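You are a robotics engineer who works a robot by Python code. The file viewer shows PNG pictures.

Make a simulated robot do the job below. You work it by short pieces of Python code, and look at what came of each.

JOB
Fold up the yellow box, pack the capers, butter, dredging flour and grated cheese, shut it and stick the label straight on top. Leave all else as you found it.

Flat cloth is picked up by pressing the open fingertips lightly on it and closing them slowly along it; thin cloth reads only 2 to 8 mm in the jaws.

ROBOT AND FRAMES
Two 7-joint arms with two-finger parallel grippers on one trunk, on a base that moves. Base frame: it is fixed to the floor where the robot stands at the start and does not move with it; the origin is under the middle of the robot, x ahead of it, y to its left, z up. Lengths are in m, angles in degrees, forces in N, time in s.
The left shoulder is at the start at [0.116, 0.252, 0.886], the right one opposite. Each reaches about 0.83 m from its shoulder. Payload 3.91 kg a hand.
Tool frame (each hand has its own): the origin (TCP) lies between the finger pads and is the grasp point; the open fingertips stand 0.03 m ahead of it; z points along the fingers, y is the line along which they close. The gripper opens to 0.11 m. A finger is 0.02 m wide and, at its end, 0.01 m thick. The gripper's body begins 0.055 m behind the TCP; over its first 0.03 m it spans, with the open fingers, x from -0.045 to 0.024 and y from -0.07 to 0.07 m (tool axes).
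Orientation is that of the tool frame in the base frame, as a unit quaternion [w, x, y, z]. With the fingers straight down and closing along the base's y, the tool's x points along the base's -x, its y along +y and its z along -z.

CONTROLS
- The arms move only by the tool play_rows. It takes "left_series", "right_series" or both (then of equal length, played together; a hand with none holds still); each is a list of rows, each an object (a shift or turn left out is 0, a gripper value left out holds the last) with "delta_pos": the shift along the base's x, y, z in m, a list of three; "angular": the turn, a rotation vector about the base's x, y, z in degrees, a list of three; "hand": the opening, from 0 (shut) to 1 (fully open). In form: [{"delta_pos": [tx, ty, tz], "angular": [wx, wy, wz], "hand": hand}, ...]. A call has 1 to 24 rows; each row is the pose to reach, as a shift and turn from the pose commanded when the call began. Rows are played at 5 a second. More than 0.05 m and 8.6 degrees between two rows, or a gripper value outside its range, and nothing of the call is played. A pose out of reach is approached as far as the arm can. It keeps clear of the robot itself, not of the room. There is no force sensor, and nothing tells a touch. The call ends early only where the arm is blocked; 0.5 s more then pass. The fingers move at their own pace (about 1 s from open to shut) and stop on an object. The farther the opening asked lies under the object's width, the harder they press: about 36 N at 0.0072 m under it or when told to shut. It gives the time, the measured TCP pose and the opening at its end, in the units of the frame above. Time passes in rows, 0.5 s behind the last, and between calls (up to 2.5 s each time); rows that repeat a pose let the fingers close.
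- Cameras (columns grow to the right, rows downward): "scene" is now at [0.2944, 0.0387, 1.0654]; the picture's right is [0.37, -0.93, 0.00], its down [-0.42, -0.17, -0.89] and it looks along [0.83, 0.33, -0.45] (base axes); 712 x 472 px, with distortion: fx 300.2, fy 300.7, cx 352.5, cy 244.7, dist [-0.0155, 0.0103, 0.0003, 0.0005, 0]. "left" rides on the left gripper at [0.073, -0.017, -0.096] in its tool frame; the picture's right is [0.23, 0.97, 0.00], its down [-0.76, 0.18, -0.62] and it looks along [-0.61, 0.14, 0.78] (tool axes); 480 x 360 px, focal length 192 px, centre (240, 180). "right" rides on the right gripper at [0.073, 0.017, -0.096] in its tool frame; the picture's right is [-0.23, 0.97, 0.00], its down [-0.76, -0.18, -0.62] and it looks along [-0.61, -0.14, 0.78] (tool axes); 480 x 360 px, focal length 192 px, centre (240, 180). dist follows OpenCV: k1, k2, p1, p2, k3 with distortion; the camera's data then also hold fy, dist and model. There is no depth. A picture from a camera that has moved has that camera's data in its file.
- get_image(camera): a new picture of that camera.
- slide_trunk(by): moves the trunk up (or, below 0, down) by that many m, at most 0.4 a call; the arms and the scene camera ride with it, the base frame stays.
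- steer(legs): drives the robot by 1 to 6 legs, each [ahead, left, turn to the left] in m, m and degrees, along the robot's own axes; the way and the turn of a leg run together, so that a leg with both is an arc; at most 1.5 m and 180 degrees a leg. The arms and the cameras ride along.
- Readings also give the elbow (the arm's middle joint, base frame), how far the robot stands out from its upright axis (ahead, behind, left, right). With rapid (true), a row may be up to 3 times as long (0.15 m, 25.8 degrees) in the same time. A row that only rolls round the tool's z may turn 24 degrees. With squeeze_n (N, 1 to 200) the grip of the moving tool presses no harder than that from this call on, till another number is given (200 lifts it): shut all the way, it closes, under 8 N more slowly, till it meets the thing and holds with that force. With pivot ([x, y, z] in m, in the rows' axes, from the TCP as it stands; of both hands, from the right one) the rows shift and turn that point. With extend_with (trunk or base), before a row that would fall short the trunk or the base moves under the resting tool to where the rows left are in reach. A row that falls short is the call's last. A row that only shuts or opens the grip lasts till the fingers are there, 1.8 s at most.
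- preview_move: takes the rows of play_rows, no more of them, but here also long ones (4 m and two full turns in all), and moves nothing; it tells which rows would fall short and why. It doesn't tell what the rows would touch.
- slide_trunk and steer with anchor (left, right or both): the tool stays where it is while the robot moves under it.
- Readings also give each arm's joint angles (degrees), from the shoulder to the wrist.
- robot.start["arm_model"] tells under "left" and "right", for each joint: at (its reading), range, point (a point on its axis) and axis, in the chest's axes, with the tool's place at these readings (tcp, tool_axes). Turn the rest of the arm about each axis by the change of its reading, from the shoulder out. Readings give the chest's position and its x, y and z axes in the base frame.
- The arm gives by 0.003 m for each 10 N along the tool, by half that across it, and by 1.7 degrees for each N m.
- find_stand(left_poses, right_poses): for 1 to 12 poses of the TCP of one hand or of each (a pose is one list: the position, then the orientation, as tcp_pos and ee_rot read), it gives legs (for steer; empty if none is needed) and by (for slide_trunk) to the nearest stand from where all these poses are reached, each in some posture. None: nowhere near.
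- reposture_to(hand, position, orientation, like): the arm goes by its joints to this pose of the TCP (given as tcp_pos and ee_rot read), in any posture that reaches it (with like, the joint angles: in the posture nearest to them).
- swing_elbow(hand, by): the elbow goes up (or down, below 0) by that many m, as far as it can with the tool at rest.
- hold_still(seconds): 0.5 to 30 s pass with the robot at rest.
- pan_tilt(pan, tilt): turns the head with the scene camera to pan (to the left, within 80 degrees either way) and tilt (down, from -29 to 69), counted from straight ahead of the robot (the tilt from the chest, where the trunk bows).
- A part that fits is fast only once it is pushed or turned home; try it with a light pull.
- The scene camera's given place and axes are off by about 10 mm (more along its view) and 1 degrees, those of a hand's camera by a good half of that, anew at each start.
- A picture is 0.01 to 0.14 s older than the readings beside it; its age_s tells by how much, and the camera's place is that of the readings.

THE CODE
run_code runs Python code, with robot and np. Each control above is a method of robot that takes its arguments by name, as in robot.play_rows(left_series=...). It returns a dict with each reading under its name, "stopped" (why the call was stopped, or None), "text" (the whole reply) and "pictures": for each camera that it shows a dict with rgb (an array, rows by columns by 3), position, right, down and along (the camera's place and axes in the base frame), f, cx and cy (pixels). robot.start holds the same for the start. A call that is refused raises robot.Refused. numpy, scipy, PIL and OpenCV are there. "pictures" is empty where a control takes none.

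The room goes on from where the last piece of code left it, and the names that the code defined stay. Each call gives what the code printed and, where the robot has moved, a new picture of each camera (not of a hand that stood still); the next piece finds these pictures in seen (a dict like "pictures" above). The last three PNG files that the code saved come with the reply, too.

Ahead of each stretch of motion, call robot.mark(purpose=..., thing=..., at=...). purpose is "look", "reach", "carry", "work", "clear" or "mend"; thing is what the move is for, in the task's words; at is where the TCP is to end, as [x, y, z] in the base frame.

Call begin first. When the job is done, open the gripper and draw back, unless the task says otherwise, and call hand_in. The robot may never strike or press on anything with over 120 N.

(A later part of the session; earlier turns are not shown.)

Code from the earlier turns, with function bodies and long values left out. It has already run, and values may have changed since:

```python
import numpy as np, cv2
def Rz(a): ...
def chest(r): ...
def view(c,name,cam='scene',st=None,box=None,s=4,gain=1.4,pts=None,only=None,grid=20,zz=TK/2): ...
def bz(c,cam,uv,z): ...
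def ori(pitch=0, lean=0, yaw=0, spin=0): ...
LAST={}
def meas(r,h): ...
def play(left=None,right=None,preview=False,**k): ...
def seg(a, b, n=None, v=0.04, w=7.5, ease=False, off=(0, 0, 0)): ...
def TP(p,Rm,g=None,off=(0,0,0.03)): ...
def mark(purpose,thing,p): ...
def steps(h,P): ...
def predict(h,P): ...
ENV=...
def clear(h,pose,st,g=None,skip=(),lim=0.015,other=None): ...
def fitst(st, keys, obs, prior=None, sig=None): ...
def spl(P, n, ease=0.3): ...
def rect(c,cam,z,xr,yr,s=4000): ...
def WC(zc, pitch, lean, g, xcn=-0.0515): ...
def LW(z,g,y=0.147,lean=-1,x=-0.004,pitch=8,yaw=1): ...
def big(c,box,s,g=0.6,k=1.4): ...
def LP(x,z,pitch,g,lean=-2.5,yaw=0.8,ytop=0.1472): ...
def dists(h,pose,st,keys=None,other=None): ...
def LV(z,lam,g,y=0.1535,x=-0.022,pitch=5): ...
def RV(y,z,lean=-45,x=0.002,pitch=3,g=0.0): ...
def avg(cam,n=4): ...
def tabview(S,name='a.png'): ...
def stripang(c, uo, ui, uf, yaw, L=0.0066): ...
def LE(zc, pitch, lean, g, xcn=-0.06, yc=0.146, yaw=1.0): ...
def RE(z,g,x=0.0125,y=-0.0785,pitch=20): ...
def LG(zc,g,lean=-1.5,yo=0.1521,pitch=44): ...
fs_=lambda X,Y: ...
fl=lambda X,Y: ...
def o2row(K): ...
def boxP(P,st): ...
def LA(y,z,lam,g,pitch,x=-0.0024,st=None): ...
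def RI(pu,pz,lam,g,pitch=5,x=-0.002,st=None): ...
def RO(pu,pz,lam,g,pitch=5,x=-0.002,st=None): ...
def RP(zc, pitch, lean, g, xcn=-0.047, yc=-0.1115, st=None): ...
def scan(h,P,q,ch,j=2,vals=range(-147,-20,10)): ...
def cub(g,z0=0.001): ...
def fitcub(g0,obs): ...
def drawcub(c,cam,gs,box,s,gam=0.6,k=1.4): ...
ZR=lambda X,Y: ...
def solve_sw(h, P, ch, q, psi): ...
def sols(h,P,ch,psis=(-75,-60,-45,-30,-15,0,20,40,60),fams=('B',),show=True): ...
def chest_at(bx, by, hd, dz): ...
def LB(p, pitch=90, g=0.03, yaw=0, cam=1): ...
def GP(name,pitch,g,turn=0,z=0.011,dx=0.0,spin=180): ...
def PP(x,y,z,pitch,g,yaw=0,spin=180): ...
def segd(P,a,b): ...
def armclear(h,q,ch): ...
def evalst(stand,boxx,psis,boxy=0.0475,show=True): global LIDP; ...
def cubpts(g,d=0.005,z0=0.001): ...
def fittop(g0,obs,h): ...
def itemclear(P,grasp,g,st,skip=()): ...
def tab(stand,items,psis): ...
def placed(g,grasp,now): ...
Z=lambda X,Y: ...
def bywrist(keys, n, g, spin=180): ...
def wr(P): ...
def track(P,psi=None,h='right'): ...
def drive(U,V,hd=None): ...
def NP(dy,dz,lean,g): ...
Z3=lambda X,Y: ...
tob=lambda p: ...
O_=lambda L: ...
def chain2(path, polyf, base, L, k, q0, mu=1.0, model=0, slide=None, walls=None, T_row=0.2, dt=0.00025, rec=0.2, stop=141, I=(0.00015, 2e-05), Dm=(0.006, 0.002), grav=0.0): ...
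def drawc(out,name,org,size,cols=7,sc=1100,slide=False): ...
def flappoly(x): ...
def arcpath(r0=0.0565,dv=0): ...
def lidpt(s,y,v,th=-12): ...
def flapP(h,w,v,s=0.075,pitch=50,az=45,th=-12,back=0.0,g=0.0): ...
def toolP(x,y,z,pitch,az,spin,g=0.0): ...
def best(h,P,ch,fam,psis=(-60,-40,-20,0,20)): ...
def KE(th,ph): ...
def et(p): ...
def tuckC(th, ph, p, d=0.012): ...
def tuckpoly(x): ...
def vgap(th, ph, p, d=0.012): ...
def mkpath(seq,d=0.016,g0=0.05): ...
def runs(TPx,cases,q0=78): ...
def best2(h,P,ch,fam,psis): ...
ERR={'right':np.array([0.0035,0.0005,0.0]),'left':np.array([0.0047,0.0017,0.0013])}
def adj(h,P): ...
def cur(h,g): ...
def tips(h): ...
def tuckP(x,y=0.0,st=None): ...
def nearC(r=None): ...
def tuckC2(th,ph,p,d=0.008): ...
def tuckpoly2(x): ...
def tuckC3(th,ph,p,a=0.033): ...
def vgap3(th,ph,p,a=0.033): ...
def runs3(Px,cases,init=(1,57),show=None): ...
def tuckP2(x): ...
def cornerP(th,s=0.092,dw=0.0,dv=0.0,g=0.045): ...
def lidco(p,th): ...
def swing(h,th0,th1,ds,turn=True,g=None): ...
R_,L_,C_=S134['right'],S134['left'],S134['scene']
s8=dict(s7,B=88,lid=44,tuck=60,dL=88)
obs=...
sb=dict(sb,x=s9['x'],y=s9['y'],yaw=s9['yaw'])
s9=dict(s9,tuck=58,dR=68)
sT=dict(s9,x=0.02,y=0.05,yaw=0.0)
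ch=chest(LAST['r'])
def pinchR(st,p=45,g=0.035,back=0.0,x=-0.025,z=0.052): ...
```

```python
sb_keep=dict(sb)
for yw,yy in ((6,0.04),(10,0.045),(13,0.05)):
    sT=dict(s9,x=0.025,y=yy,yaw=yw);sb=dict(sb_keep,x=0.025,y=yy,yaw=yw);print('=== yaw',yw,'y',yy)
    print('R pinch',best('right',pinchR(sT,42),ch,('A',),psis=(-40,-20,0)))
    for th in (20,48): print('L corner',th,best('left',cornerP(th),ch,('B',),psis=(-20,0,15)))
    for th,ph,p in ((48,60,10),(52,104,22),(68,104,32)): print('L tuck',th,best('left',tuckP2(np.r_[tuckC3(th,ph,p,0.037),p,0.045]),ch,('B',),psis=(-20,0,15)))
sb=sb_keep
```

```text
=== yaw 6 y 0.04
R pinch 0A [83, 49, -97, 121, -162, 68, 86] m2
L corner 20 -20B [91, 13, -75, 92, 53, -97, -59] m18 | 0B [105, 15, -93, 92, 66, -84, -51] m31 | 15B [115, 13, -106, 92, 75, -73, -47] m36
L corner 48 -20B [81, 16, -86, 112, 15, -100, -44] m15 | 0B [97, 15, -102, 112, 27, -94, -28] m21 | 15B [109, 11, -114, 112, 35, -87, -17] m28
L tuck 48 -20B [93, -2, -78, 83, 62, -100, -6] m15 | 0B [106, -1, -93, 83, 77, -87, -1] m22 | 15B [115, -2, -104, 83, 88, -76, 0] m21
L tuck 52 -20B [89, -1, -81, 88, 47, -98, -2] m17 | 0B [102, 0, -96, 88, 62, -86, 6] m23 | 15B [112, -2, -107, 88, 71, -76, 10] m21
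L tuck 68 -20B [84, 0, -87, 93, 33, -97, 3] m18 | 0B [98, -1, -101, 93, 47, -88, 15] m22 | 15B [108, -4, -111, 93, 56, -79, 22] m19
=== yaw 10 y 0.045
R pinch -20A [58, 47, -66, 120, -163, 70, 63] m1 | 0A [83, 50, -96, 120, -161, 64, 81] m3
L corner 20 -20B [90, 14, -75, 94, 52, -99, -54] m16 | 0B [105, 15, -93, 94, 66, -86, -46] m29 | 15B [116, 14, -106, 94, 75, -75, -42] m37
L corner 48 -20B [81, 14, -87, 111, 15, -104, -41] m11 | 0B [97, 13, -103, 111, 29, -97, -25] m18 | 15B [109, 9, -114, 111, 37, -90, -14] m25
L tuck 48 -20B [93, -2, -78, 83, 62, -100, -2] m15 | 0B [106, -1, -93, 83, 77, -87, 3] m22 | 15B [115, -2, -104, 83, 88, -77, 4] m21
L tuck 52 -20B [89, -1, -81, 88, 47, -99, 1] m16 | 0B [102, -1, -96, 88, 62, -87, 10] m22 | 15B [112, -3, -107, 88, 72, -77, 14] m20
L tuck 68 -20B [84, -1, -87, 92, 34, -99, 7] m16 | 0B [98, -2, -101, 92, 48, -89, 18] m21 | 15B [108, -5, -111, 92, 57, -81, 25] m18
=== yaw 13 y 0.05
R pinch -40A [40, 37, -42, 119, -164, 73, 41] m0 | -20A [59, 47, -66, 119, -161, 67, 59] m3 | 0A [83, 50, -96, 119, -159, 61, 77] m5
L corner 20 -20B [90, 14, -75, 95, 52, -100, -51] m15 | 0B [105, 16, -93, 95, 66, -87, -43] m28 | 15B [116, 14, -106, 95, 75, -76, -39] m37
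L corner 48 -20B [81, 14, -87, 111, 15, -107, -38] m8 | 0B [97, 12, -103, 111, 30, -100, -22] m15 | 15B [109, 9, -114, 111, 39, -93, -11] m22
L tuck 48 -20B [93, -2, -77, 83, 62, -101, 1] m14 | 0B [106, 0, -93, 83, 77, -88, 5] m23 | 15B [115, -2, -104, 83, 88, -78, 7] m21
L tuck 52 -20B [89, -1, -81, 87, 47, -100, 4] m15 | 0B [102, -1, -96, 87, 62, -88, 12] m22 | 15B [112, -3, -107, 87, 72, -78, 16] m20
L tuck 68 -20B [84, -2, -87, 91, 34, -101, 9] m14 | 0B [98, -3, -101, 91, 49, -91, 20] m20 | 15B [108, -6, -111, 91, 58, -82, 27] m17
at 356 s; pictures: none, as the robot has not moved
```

```python
for p,x,z in ((40,-0.028,0.052),(36,-0.034,0.054),(32,-0.04,0.052),(28,-0.044,0.05)):
    print('--',p,x,z,clear('right',pinchR(s9,p,x=x,z=z),s9,lim=0.025,skip=('eFR','oR','sR','iR')))
    for xx,yy,yw in ((0.025,0.045,12),(0.035,0.03,12),(0.035,0.02,14)):
        print('   ',xx,yy,yw,best('right',pinchR(dict(x=xx,y=yy,yaw=yw),p,x=x,z=z),ch,('A',),psis=(-30,-10,5)))
```

```text
-- 40 -0.028 0.052 F:f-:10 tuck:cam:9
    0.025 0.045 12 -30A [49, 43, -52, 119, -160, 72, 50] m4 | -10A [71, 50, -80, 119, -157, 66, 68] m7 | 5A [90, 49, -103, 119, -157, 61, 81] m7
    0.035 0.03 12 -30A [47, 44, -50, 118, -158, 71, 47] m6 | -10A [69, 51, -77, 118, -156, 64, 65] m8 | 5A [89, 51, -101, 118, -155, 58, 78] m9
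    0.035 0.02 14 -30A [46, 45, -47, 117, -156, 68, 42] m8 | -10A [68, 53, -74, 117, -154, 61, 60] m10 | 5A [88, 53, -100, 117, -154, 55, 74] m10
-- 36 -0.034 0.054 F:f-:9 tuck:cam:9
    0.025 0.045 12 -30A [50, 43, -52, 119, -155, 76, 49] m9 | -10A [72, 50, -80, 119, -151, 68, 65] m13 | 5A [92, 49, -103, 119, -150, 62, 78] m14
    0.035 0.03 12 -30A [49, 44, -50, 118, -154, 75, 46] m10 | -10A [71, 51, -77, 118, -150, 66, 62] m14 | 5A [91, 51, -101, 118, -149, 59, 75] m15
    0.035 0.02 14 -30A [48, 45, -47, 117, -151, 73, 41] m13 | -10A [70, 53, -75, 117, -148, 64, 58] m16 | 5A [90, 53, -100, 117, -147, 57, 71] m17
-- 32 -0.04 0.052 F:f-:5 tuck:cam:8
    0.025 0.045 12 -30A [52, 42, -53, 119, -151, 80, 48] m13 | -10A [74, 49, -79, 119, -146, 70, 64] m18 | 5A [93, 49, -102, 119, -144, 63, 75] m20
    0.035 0.03 12 -30A [51, 43, -50, 117, -150, 78, 45] m14 | -10A [73, 51, -77, 117, -145, 68, 60] m19 | 5A [92, 51, -101, 117, -143, 61, 72] m21
    0.035 0.02 14 -30A [50, 44, -47, 116, -148, 76, 40] m16 | -10A [71, 52, -75, 116, -143, 66, 56] m21 | 5A [91, 53, -100, 116, -141, 58, 67] m23
-- 28 -0.044 0.05 F:f-:2 tuck:cam:8
    0.025 0.045 12 -30A [54, 42, -53, 117, -147, 82, 47] m17 | -10A [75, 48, -79, 117, -141, 72, 62] m23 | 5A [94, 48, -102, 117, -138, 63, 72] m26
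    0.035 0.03 12 -30A [53, 43, -50, 116, -146, 81, 44] m18 | -10A [74, 50, -77, 116, -140, 71, 58] m24 | 5A [93, 50, -101, 116, -137, 62, 69] m27
    0.035 0.02 14 -30A [52, 44, -48, 115, -144, 80, 40] m20 | -10A [73, 51, -75, 115, -138, 69, 54] m26 | 5A [93, 52, -100, 115, -135, 60, 64] m29
at 356 s; pictures: none, as the robot has not moved
```

```python
sT=dict(s9,x=0.035,y=0.035,yaw=10.0)
def pinchR(st,p=35,g=0.035,back=0.0,x=-0.034,z=0.055):
    Rm=ori(p,0,0,180);return boxP(TP(np.array([x,-0.1123,z])-Rm[:,2]*back,Rm,g),st)
ERR['left']=np.array([0.005,0.0015,0.0018]);ERR['right']=np.array([0.0052,-0.0002,-0.0012])
Rn=cur('right',0.0);Ln=cur('left',0.045)
k1=boxP(TP([-0.018,-0.030,0.094],ori(48,0,15,180),0.005),s9);k2=boxP(TP([-0.055,-0.072,0.096],ori(41,0,7,180),0.025),s9)
PR=spl([Rn,k1,k2,pinchR(s9,back=0.035)],10,0.55)
sb=dict(sb,x=sT['x'],y=sT['y'],yaw=sT['yaw']);LW=cornerP(20.5,0.183,0.018,-0.01);sb=dict(sb,x=s9['x'],y=s9['y'],yaw=s9['yaw'])
tipn=Ln[0]+Ln[1][:,2]*.03
PL=spl([Ln,TP(tipn+[-0.008,0.03,0.02],ori(20.5,0,3,100),0.045),LW],10,0.55)
for a,b in zip(PL,PR): print(tob(b[0]+b[1][:,2]*.03),clear('right',b,s9,lim=0.02),'| L',clear('left',a,s9,lim=0.02,other=b))
print(steps('left',adj('left',PL)),steps('right',adj('right',PR)));predict('left',PL);predict('right',PR);track(PR)
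print('L wait vs target',clear('left',LW,sT,lim=0.04))
play(left=adj('left',PL),right=adj('right',PR),preview=True);
```

```text
[ 0.0142 -0.0207  0.0954] tuck:cam:7 | L lid:f-tip:11 tuck:f-tip:8 dL:f-tip:16
[ 0.0017 -0.0222  0.0948] tuck:cam:7 | L 
[-0.0119 -0.0264  0.0942] tuck:cam:15 | L 
[-0.0241 -0.0349  0.094 ]  | L 
[-0.0372 -0.048   0.095 ]  | L 
[-0.0493 -0.063   0.0961]  | L 
[-0.0571 -0.0769  0.0954] F:f-tip:20 | L 
[-0.0585 -0.0909  0.0918] F:f-tip:16 oR:f+tip:17 sR:f+tip:15 iR:f+tip:17 | L 
[-0.0565 -0.1033  0.0873] F:f-tip:13 eFR:f+tip:17 oR:f+tip:13 sR:f+tip:12 iR:f+tip:18 | L 
[-0.0541 -0.1123  0.0837] F:f-tip:11 eFR:f+tip:20 oR:f+tip:16 sR:f-tip:15 iR:f-tip:15 | L 
(np.float64(0.017), np.float64(4.8)) (np.float64(0.018), np.float64(4.0))
left err 0.0 margin [ 49.  28.  50.  38.  84.  18. 128.] step 7.0 end [121.  17. -97.  99.  80. -85. -44.] elbow end [-0.13  0.43  0.47] y range 0.36 0.43
right err 0.0 margin [103.  72.  73.  14.  26.  65. 142.] step 3.0 end [  56.   73.  -58.  125. -129.   50.   30.] elbow end [-0.35 -0.46  0.32] y range -0.46 -0.43
psi -2 margin [101.  73.  71.  14.  26.  64. 143.] step 5.0 end [  55.   73.  -57.  125. -129.   51.   29.] elbow y min -0.458 z min 0.3 forearm-lid 0.194
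L wait vs target tuck:f-tip:38
every row is in reach
at 356 s; pictures: scene
```

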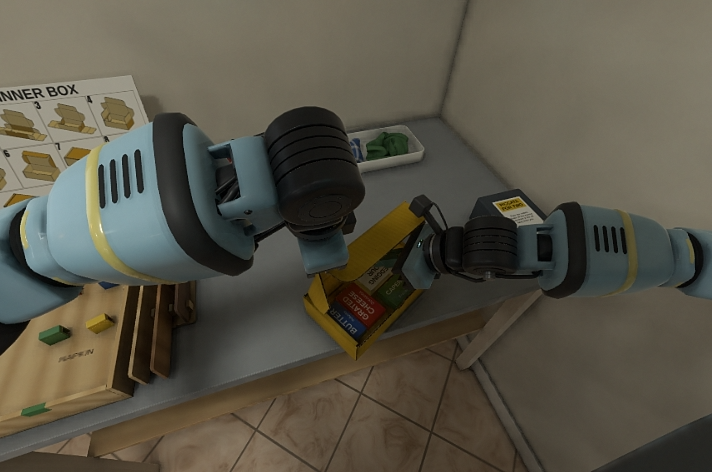

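```python
PR=spl([Rn,k1,boxP(TP([-0.054,-0.072,0.098],ori(41,0,7,180),0.027),s9),pinchR(s9,back=0.039)],10,0.55)
mark('mend','yellow box',PR[-1][0])
r=play(left=adj('left',PL),right=adj('right',PR))
S135={c:avg(c,4) for c in ('scene','left','right')}
R_,L_,C_=S135['right'],S135['left'],S135['scene']
view(C_,'a.png','scene',s9,box=(280,185,480,375),s=5.5,gain=1.6,only=['F','B','lid','tuck','dR','dL','sL','sR'])
view(R_,'c.png','right',s9,box=(60,0,400,260),s=3.5,gain=1.8,only=['F','lid','tuck','dR','sR','oR'])
```

```text
t 358.3 stopped None
  left tcp [0.0147 0.1493 0.269 ] tip [0.0251 0.1504 0.2409] err mm [4.5 4.3 2. ] deg [-1.2  0.  -0.6] gap 0.0449 
     q [108.1, 17.6, -82.2, 99.8, 70.1, -96.2, -47.2] elbow [-0.13  0.43  0.4 ]
  right tcp [-0.0406 -0.1852  0.1132] tip [-0.0255 -0.1771  0.0886] err mm [4.9 3.6 0.5] deg [-0.1  0.2  0.1] gap 0.0352 
     q [69.8, 74.9, -73.6, 125.7, -129.7, 47.8, 33.7] elbow [-0.34 -0.46  0.34]
at 358 s; pictures: scene, right, left, a.png, c.png
```

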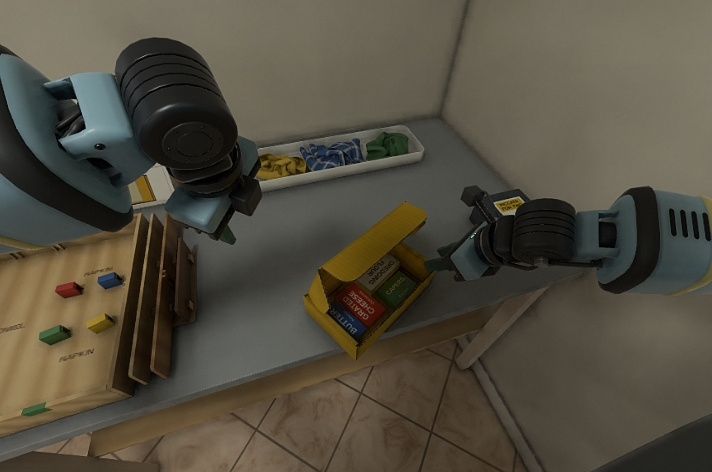

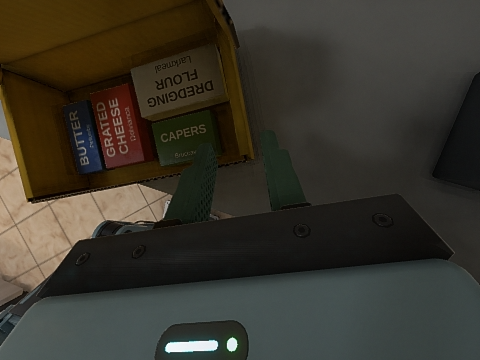

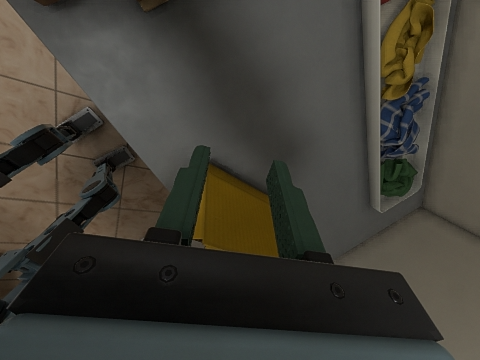

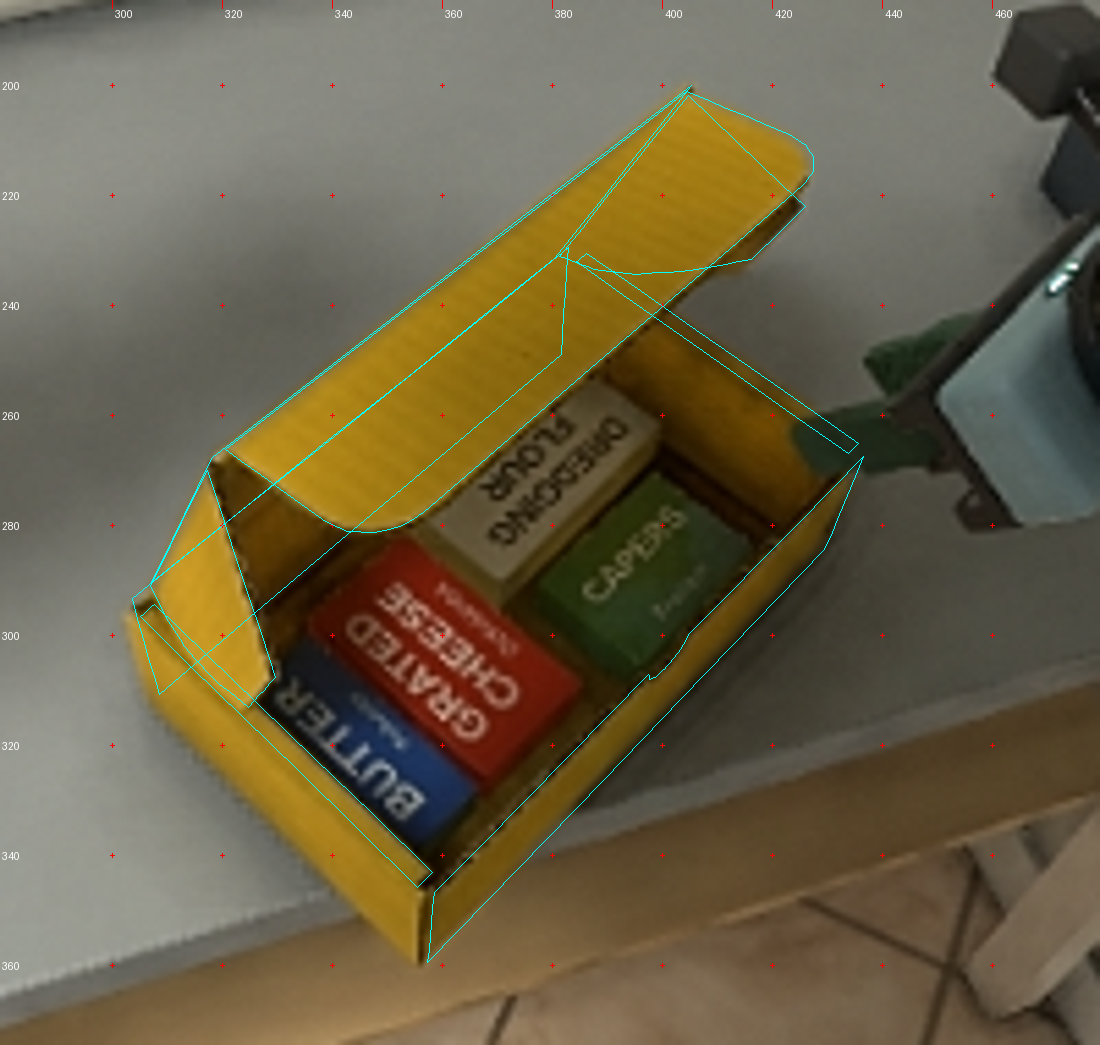

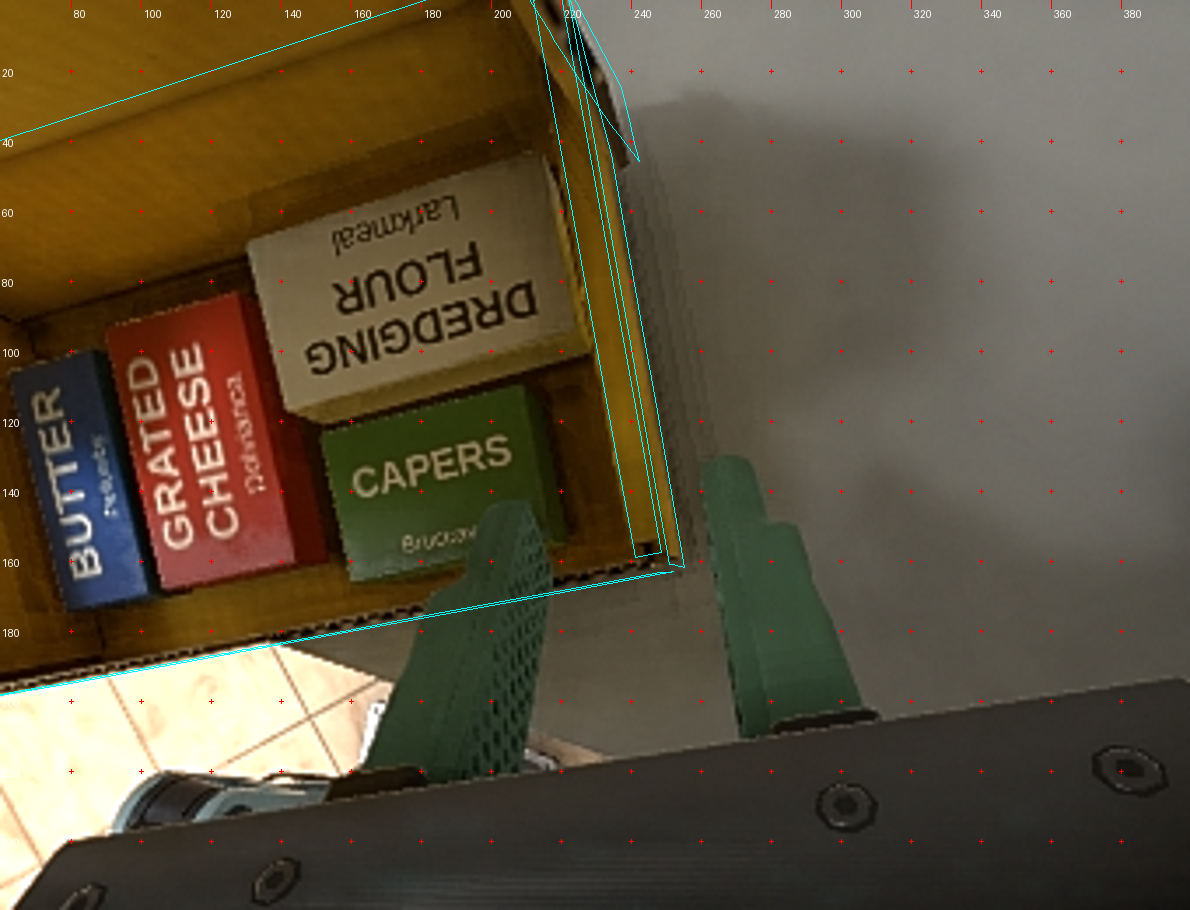

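```python
for nm,uvs in (('flour',((213.5,43),(223.5,96.5),(143.5,116.5),(130.5,69))),('capers',((209,109.5),(216,152),(160,165),(151.5,123))),('butter',((62.5,105),(79,173)))):
    print(nm,[tob(bz(R_,'right',uv,0.024))[:2].tolist() for uv in uvs])
ERR['right']=np.array([0.005,0.002,0.0])
Rn=cur('right',0.035);G=pinchR(s9)
PR=seg(Rn,G,n=4,ease=True)+[(G[0],G[1],0.0)]
sl=[]
for t in np.linspace(0,1,13)[1:]:
    t=t*t*(3-2*t)*0.7+0.3*t;yw=s9['yaw']+(sT['yaw']-s9['yaw'])*t
    Gt=pinchR(sT);p=G[0]+(Gt[0]-G[0])*t+[0,0,0.0008];sl.append((p,Rz(yw)@ori(35,0,0,180),0.0))
PR+=sl
print(steps('right',adj('right',PR)));predict('right',PR);track(PR)
pv=play(right=adj('right',PR),preview=True)
if 'every row' in pv['text']:
    mark('mend','yellow box',PR[-1][0])
    r=play(right=adj('right',PR),squeeze_n=35)
```

```text
flour [[0.0613, -0.0963], [0.0056, -0.0965], [0.0049, -0.0018], [0.059, 0.0018]]
capers [[-0.0042, -0.0783], [-0.0504, -0.0772], [-0.0524, -0.0095], [-0.0042, -0.0097]]
butter [[0.0405, 0.0979], [-0.0428, 0.0971]]
(np.float64(0.014), np.float64(2.0))
right err 0.0 margin [101.  72.  74.  19.  14.  44. 110.] step 3.0 end [  68.   49.  -73.  118. -150.   71.   62.] elbow end [-0.25 -0.38  0.26] y range -0.46 -0.38
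psi 3 margin [81. 73. 48. 19. 16. 52. 96.] step 5.0 end [  89.   50.  -99.  118. -148.   63.   76.] elbow y min -0.457 z min 0.32 forearm-lid 0.161
every row is in reach
t 362.9 stopped None
  left tcp [0.0147 0.149  0.2688] tip [0.0251 0.1502 0.2407] err mm [4.5 4.  1.8] deg [-1.1  0.  -0.6] gap 0.0449 
     q [108.2, 17.5, -82.1, 99.8, 70.1, -96.2, -47.1] elbow [-0.13  0.44  0.41]
  right tcp [ 0.0029 -0.0862  0.0789] tip [ 0.0197 -0.0831  0.0542] err mm [ 3.8  0.3 -1.5] deg [ 0.2  0.3 -0. ] gap 0.0084 
     q [69.4, 49.6, -74.6, 118.3, -149.8, 70.0, 63.5] elbow [-0.25 -0.38  0.26]
at 363 s; pictures: scene, right
```

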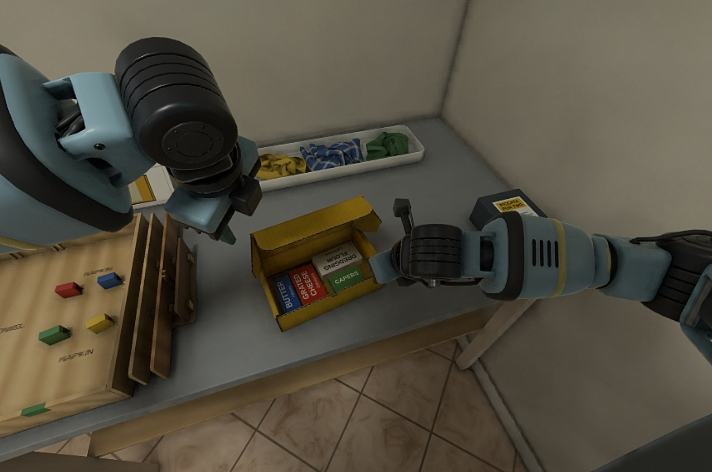

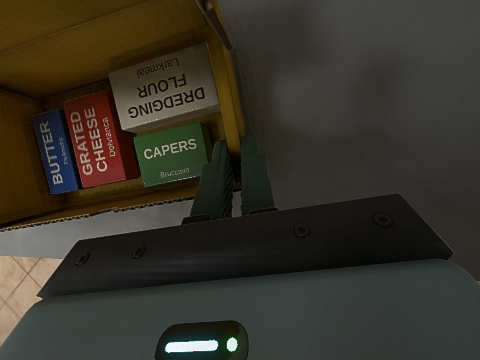

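```python
S136={c:avg(c,5) for c in ('scene','left','right')}
R_,L_,C_=S136['right'],S136['left'],S136['scene']
view(C_,'a.png','scene',sT,box=(230,180,410,345),s=6,gain=1.6,only=['F','B','lid','tuck','dR','dL','sL','sR'])
view(L_,'b.png','left',sT,box=(140,70,310,250),s=5.5,gain=2.0,only=['F','B','lid','tuck','dL','sL'])
view(R_,'c.png','right',sT,box=(0,0,320,240),s=3.5,gain=1.8,only=['F','lid','tuck','dR','sR','oR'])
```

```text
at 363 s; pictures: a.png, b.png, c.png
```

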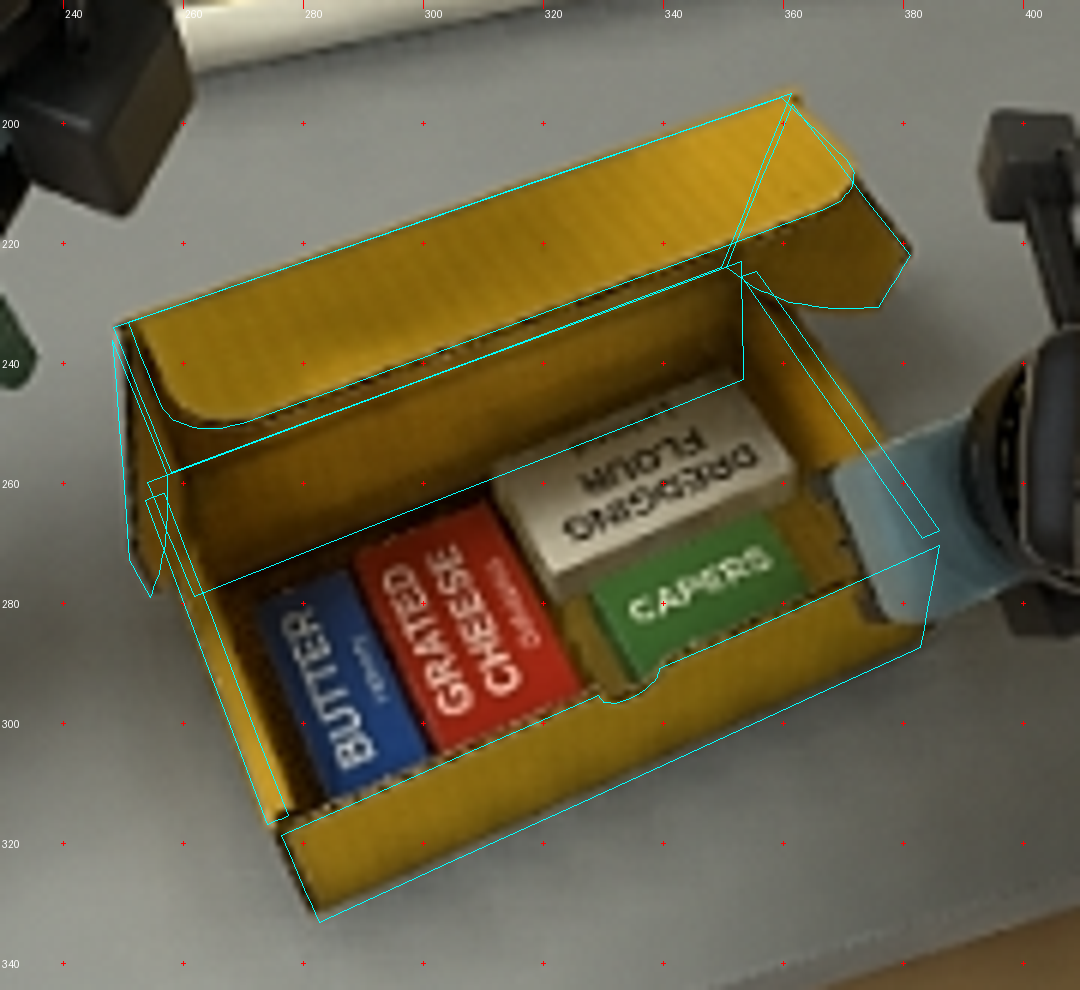

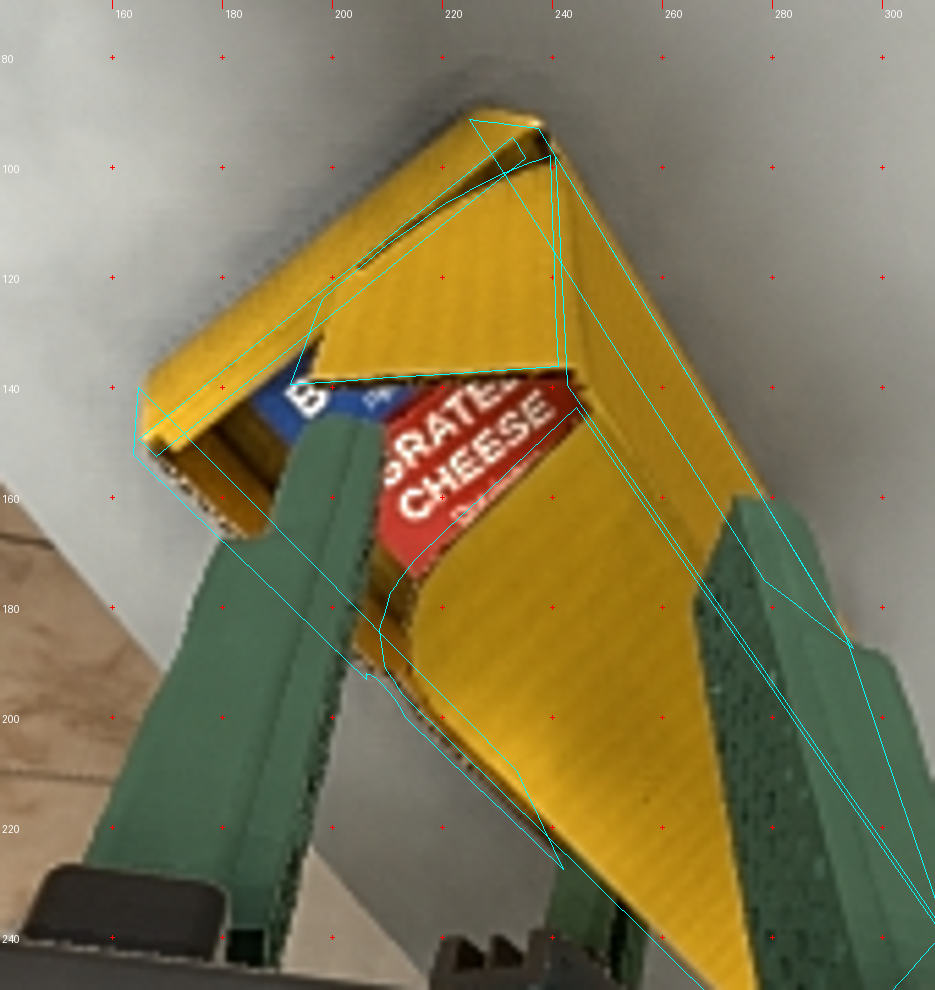

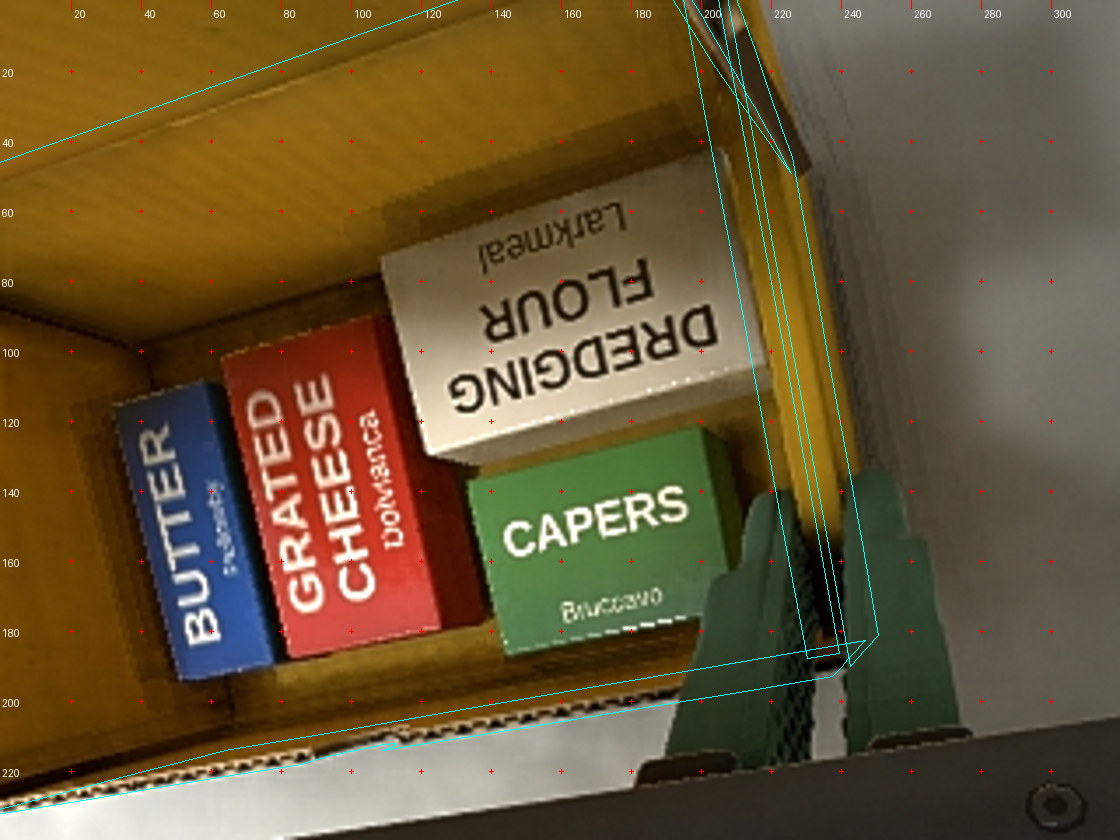

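```python
obs=[(C_,'scene','F',(-0.1328,0.1124),(276.3,316.7)),(C_,'scene','base',(-0.0675,0.115,0),(281,331)),(C_,'scene','F',(-0.1223,0),(334,295.8)),(C_,'scene','lid',(0.264,-0.104),(362.5,195.3)),(C_,'scene','lid',(0.264,0.104),(249.7,233.5)),(C_,'scene','dR',(0.237,-0.1605),(381.5,221.5)),
(L_,'left','F',(-0.1328,0.1124),(166.7,151.7)),(L_,'left','base',(0.0675,0.115,0),(226,88.7)),(L_,'left','B',(0.1335,0.1124),(238.3,94.5)),(L_,'left','dL',(0.237,0.1605),(195.5,139)),(L_,'left','dL',(0.258,0.104),(244,136.7)),(R_,'right','F',(-0.1223,0),(100,212.5)),(R_,'right','dR',(0.195,-0.1605),(229,47))]
s10=fitst(sT,['x','y','yaw','lid','dL','dR'],obs);sb=dict(sb,x=s10['x'],y=s10['y'],yaw=s10['yaw'])
def lidpress(th,s=0.108,y=-0.078,az=60,p=42,up=0.0):
    Rm=ori(p,0,az,180);a=np.radians(th);no=np.array([np.cos(a),0,np.sin(a)])
    sup=max(-(Rm@[u,v,0])@no for u in (-.0085,.0085) for v in (-.008,.008))
    return boxP(TP(lidpt(s,y,-0.0028,th)+no*(sup+up),Rm,0.0),sb)
s48=dict(s10,lid=51,dL=88,dR=88)
for az,p,y in ((45,50,-0.088),(60,42,-0.08),(65,48,-0.082),(75,50,-0.08)):
    Rp=lidpress(48,y=y,az=az,p=p)
    print(az,p,tob(Rp[0]+Rp[1][:,2]*.03),clear('right',Rp,s48,lim=0.012),'| other:',[clear('right',Rp,s48,lim=-1,other=o) for o in (cornerP(48),tuckP(np.r_[tuckC3(48,58,12,0.037)+[0,0.03],15,0.045],y=0.01,st=sb),tuckP(np.r_[tuckC3(48,58,12,0.037),12,0.045],y=0.01,st=sb),tuckP(np.r_[tuckC3(54,104,22,0.037),22,0.045],y=0.01,st=sb))])
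    print('      ',best('right',Rp,ch,('A',),psis=(-20,0)))
```

```text
{'x': 0.0365, 'y': 0.0354, 'yaw': 9.0, 'lid': 23.8, 'dL': 75.1, 'dR': 65.7} [-1.3, 0.7, -0.9, 1.5, -0.4, -0.2, -0.8, 0.0, -1.6, -0.7, 0.5, 0.3, -1.9, -1.6, -1.2, 0.9, 1.4, -2.5, -0.2, 0.1, -0.5, -2.2, 6.1, -1.6, 0.6, 0.7]
45 50 [ 0.0001 -0.088   0.1507] lid:f-tip:-1 tuck:f-:-1 dR:f-:5 | other: ['', '', '', 'OTHER:rail:39']
       -20A [62, 54, -51, 111, -108, 48, -8] m33 | 0A [89, 60, -86, 111, -103, 32, 0] m33
60 42 [-0.     -0.08    0.1505] lid:f-tip:-1 tuck:f-:2 dR:f-:11 | other: ['', '', '', 'OTHER:rail:40']
       -20A [72, 50, -56, 102, -94, 60, -27] m42 | 0A [95, 54, -88, 102, -81, 44, -28] m42
65 48 [ 0.0001 -0.082   0.1506] lid:f-tip:-1 tuck:f-:1 dR:f-:7 | other: ['', '', '', '']
       -20A [70, 50, -54, 99, -84, 57, -40] m45 | 0A [93, 55, -87, 99, -69, 42, -45] m45
75 50 [-0.0001 -0.08    0.1505] lid:f-tip:-2 tuck:f-:4 dR:f-:6 | other: ['', '', '', '']
       -20A [72, 48, -56, 91, -74, 63, -56] m52 | 0A [93, 52, -87, 91, -56, 49, -63] m53
at 363 s; pictures: none, as the robot has not moved
```

```python
ERR['left']=np.array([0.0042,0.002,0.002]);ERR['right']=np.array([0.0045,0.0005,-0.0013])
th0=20.8
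Rn=cur('right',0.032);Ln=cur('left',0.045)
b1=(Rn[0]-Rn[1][:,2]*0.038,Rn[1],0.032)
PR=[Rn]+spl([Rn,b1,boxP(TP([-0.040,-0.150,0.112],ori(43,0,22,180),0.0),sb),flapP('right',0.040,0.034,s=0.079,th=th0)],11,0.45)
PR+=[flapP('right',w,0.031,s=0.079,th=t) for w,t in ((0.026,th0),(0.014,th0),(0.006,th0),(0.002,th0+0.5))]
PL=[Ln]*4+spl([Ln,cornerP(th0,0.135,0.021,-0.012),cornerP(th0,0.098,0.020,-0.011)],8,0.5)+[cornerP(th0,0.093,0.015,-0.009),cornerP(th0,0.092,0.009,-0.007),cornerP(th0,0.0915,0.004,-0.005),cornerP(th0+0.5,0.091,0.001,-0.004)]
for a,b in zip(PL,PR): print(tob(a[0]+a[1][:,2]*.03),clear('left',a,s10,lim=0.012,other=b),'|',tob(b[0]+b[1][:,2]*.03),round(b[2],3),clear('right',b,s10,lim=0.012))
print(len(PL),len(PR),steps('left',adj('left',PL)),steps('right',adj('right',PR)));predict('left',PL);predict('right',PR)
play(left=adj('left',PL),right=adj('right',PR),preview=True);
```

```text
[0.0062 0.1138 0.2409]  | [-0.0342 -0.1145  0.0545] 0.032 F:f-:9 tuck:cam:11 sR:f-:8 iR:f-:7
[0.0062 0.1138 0.2409]  | [-0.0427 -0.1135  0.0638] 0.032 F:f-:8 oR:f+tip:12 sR:f-tip:9 iR:f-tip:8
[0.0062 0.1138 0.2409]  | [-0.0513 -0.1133  0.0749] 0.032 F:f-tip:7 oR:f+tip:12 sR:f-tip:10 iR:f-tip:8
[0.0062 0.1138 0.2409]  | [-0.056  -0.1148  0.0852] 0.032 F:f-tip:11
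[0.0099 0.1145 0.2346]  | [-0.0549 -0.1227  0.094 ] 0.026 
[0.0148 0.1153 0.2254]  | [-0.0505 -0.1375  0.1021] 0.013 
[0.0204 0.116  0.2144]  | [-0.0435 -0.1488  0.1093] 0.001 
[0.026  0.1163 0.2022]  | [-0.0341 -0.1497  0.1154] 0.0 
[0.031  0.1161 0.1898] lid:f+tip:12 | [-0.0212 -0.1497  0.1205] 0.0 
[0.0352 0.1159 0.1782] lid:f+tip:12 | [-0.0067 -0.1501  0.1247] 0.0 dR:f-tip:9
[0.0385 0.1155 0.1683] lid:f+:11 tuck:f+:11 | [ 0.0072 -0.1508  0.1278] 0.0 
[0.0406 0.1152 0.1613] lid:f+:10 tuck:f+:11 dL:f-:12 | [ 0.0186 -0.1514  0.1298] 0.0 
[0.0405 0.1102 0.1559] lid:f+:8 tuck:f+:9 dL:f-:6 | [ 0.0214 -0.1374  0.1308] 0.0 dR:f-tip:8
[0.039  0.1042 0.1543] lid:f+:6 tuck:f+:7 dL:f-:0 | [ 0.0214 -0.1254  0.1308] 0.0 dR:f-tip:-2
[0.0373 0.0992 0.1531] lid:f+:4 tuck:f+:5 dL:f-:-4 | [ 0.0214 -0.1174  0.1308] 0.0 dR:f-tip:-6
[0.0358 0.0962 0.152 ] lid:f+:2 tuck:f+:3 dL:f-:-4 | [ 0.0208 -0.1134  0.1303] 0.0 dR:f-:-8
16 16 (np.float64(0.013), np.float64(0.5)) (np.float64(0.019), np.float64(8.9))
left err 0.0 margin [ 53.  36.  50.  45.  87.  21. 124.] step 3.0 end [107.  13. -96.  91.  67. -82. -47.] elbow end [-0.12  0.41  0.39] y range 0.41 0.43
right err 0.0 margin [ 89.  73.  69.  18.  14.  42. 105.] step 15.0 end [ 80.  58. -76. 104. -96.  34. -14.] elbow end [-0.26 -0.41  0.32] y range -0.44 -0.38
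every row is in reach
at 363 s; pictures: scene
```

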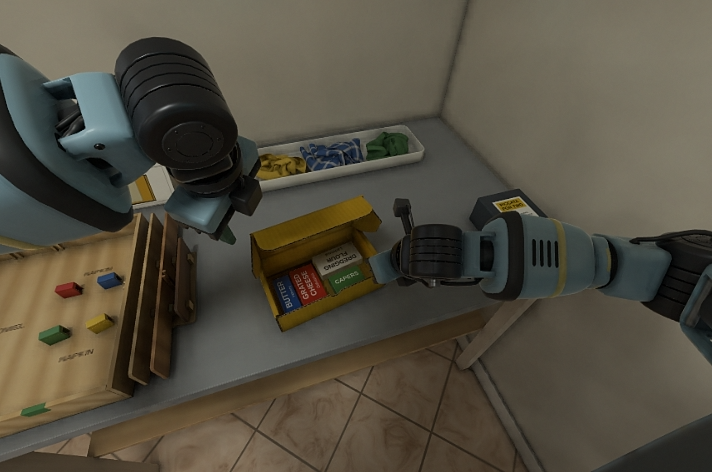

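```python
PR=[Rn]+spl([Rn,b1,boxP(TP([-0.040,-0.155,0.112],ori(43,0,22,180),0.0),sb),flapP('right',0.042,0.034,s=0.079,th=th0)],13,0.4)
PR+=[flapP('right',w,0.031,s=0.079,th=t) for w,t in ((0.026,th0),(0.014,th0),(0.006,th0),(0.002,th0+0.5))]
PL=[Ln]*2+PL
print(len(PL),len(PR),steps('right',adj('right',PR)),[clear('right',b,s10,lim=0.01) for b in PR[4:14]])
mark('mend','dust flaps of the yellow box',PR[-1][0])
r=play(left=adj('left',PL),right=adj('right',PR),squeeze_n=200)
S137={c:avg(c,5) for c in ('scene','left','right')}
R_,L_,C_=S137['right'],S137['left'],S137['scene']
s11=dict(s10,lid=24.5,dL=96,dR=93)
view(C_,'a.png','scene',s11,box=(225,180,410,345),s=6,gain=1.6,only=['F','lid','tuck','dL','dR','sL','sR'])
view(L_,'b.png','left',s11,box=(120,60,320,250),s=5,gain=2.0,only=['F','B','lid','tuck','dL','sL'])
view(R_,'c.png','right',s11,box=(60,30,300,240),s=4,gain=2.2,only=['F','lid','tuck','dR','sR'])
```

```text
18 18 (np.float64(0.018), np.float64(7.4)) ['', '', '', '', '', '', '', '', '', '']
t 367.4 stopped None
  left tcp [0.0474 0.1351 0.178 ] tip [0.0583 0.1363 0.1501] err mm [5.5 2.7 0.1] deg [-0.7 -0.3 -0.7] gap 0.0449 
     q [100.9, 14.1, -88.8, 90.6, 61.3, -86.3, -50.5] elbow [-0.13  0.42  0.36]
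  right tcp [ 0.0611 -0.0943  0.1491] tip [ 0.0744 -0.0758  0.1296] err mm [ 4.3 -1.9 -1.8] deg [-0.3  0.4  0.1] gap 0.0 
     q [81.2, 58.3, -77.2, 103.6, -95.6, 34.0, -14.0] elbow [-0.25 -0.41  0.32]
at 367 s; pictures: scene, right, left, a.png, b.png, c.png
```

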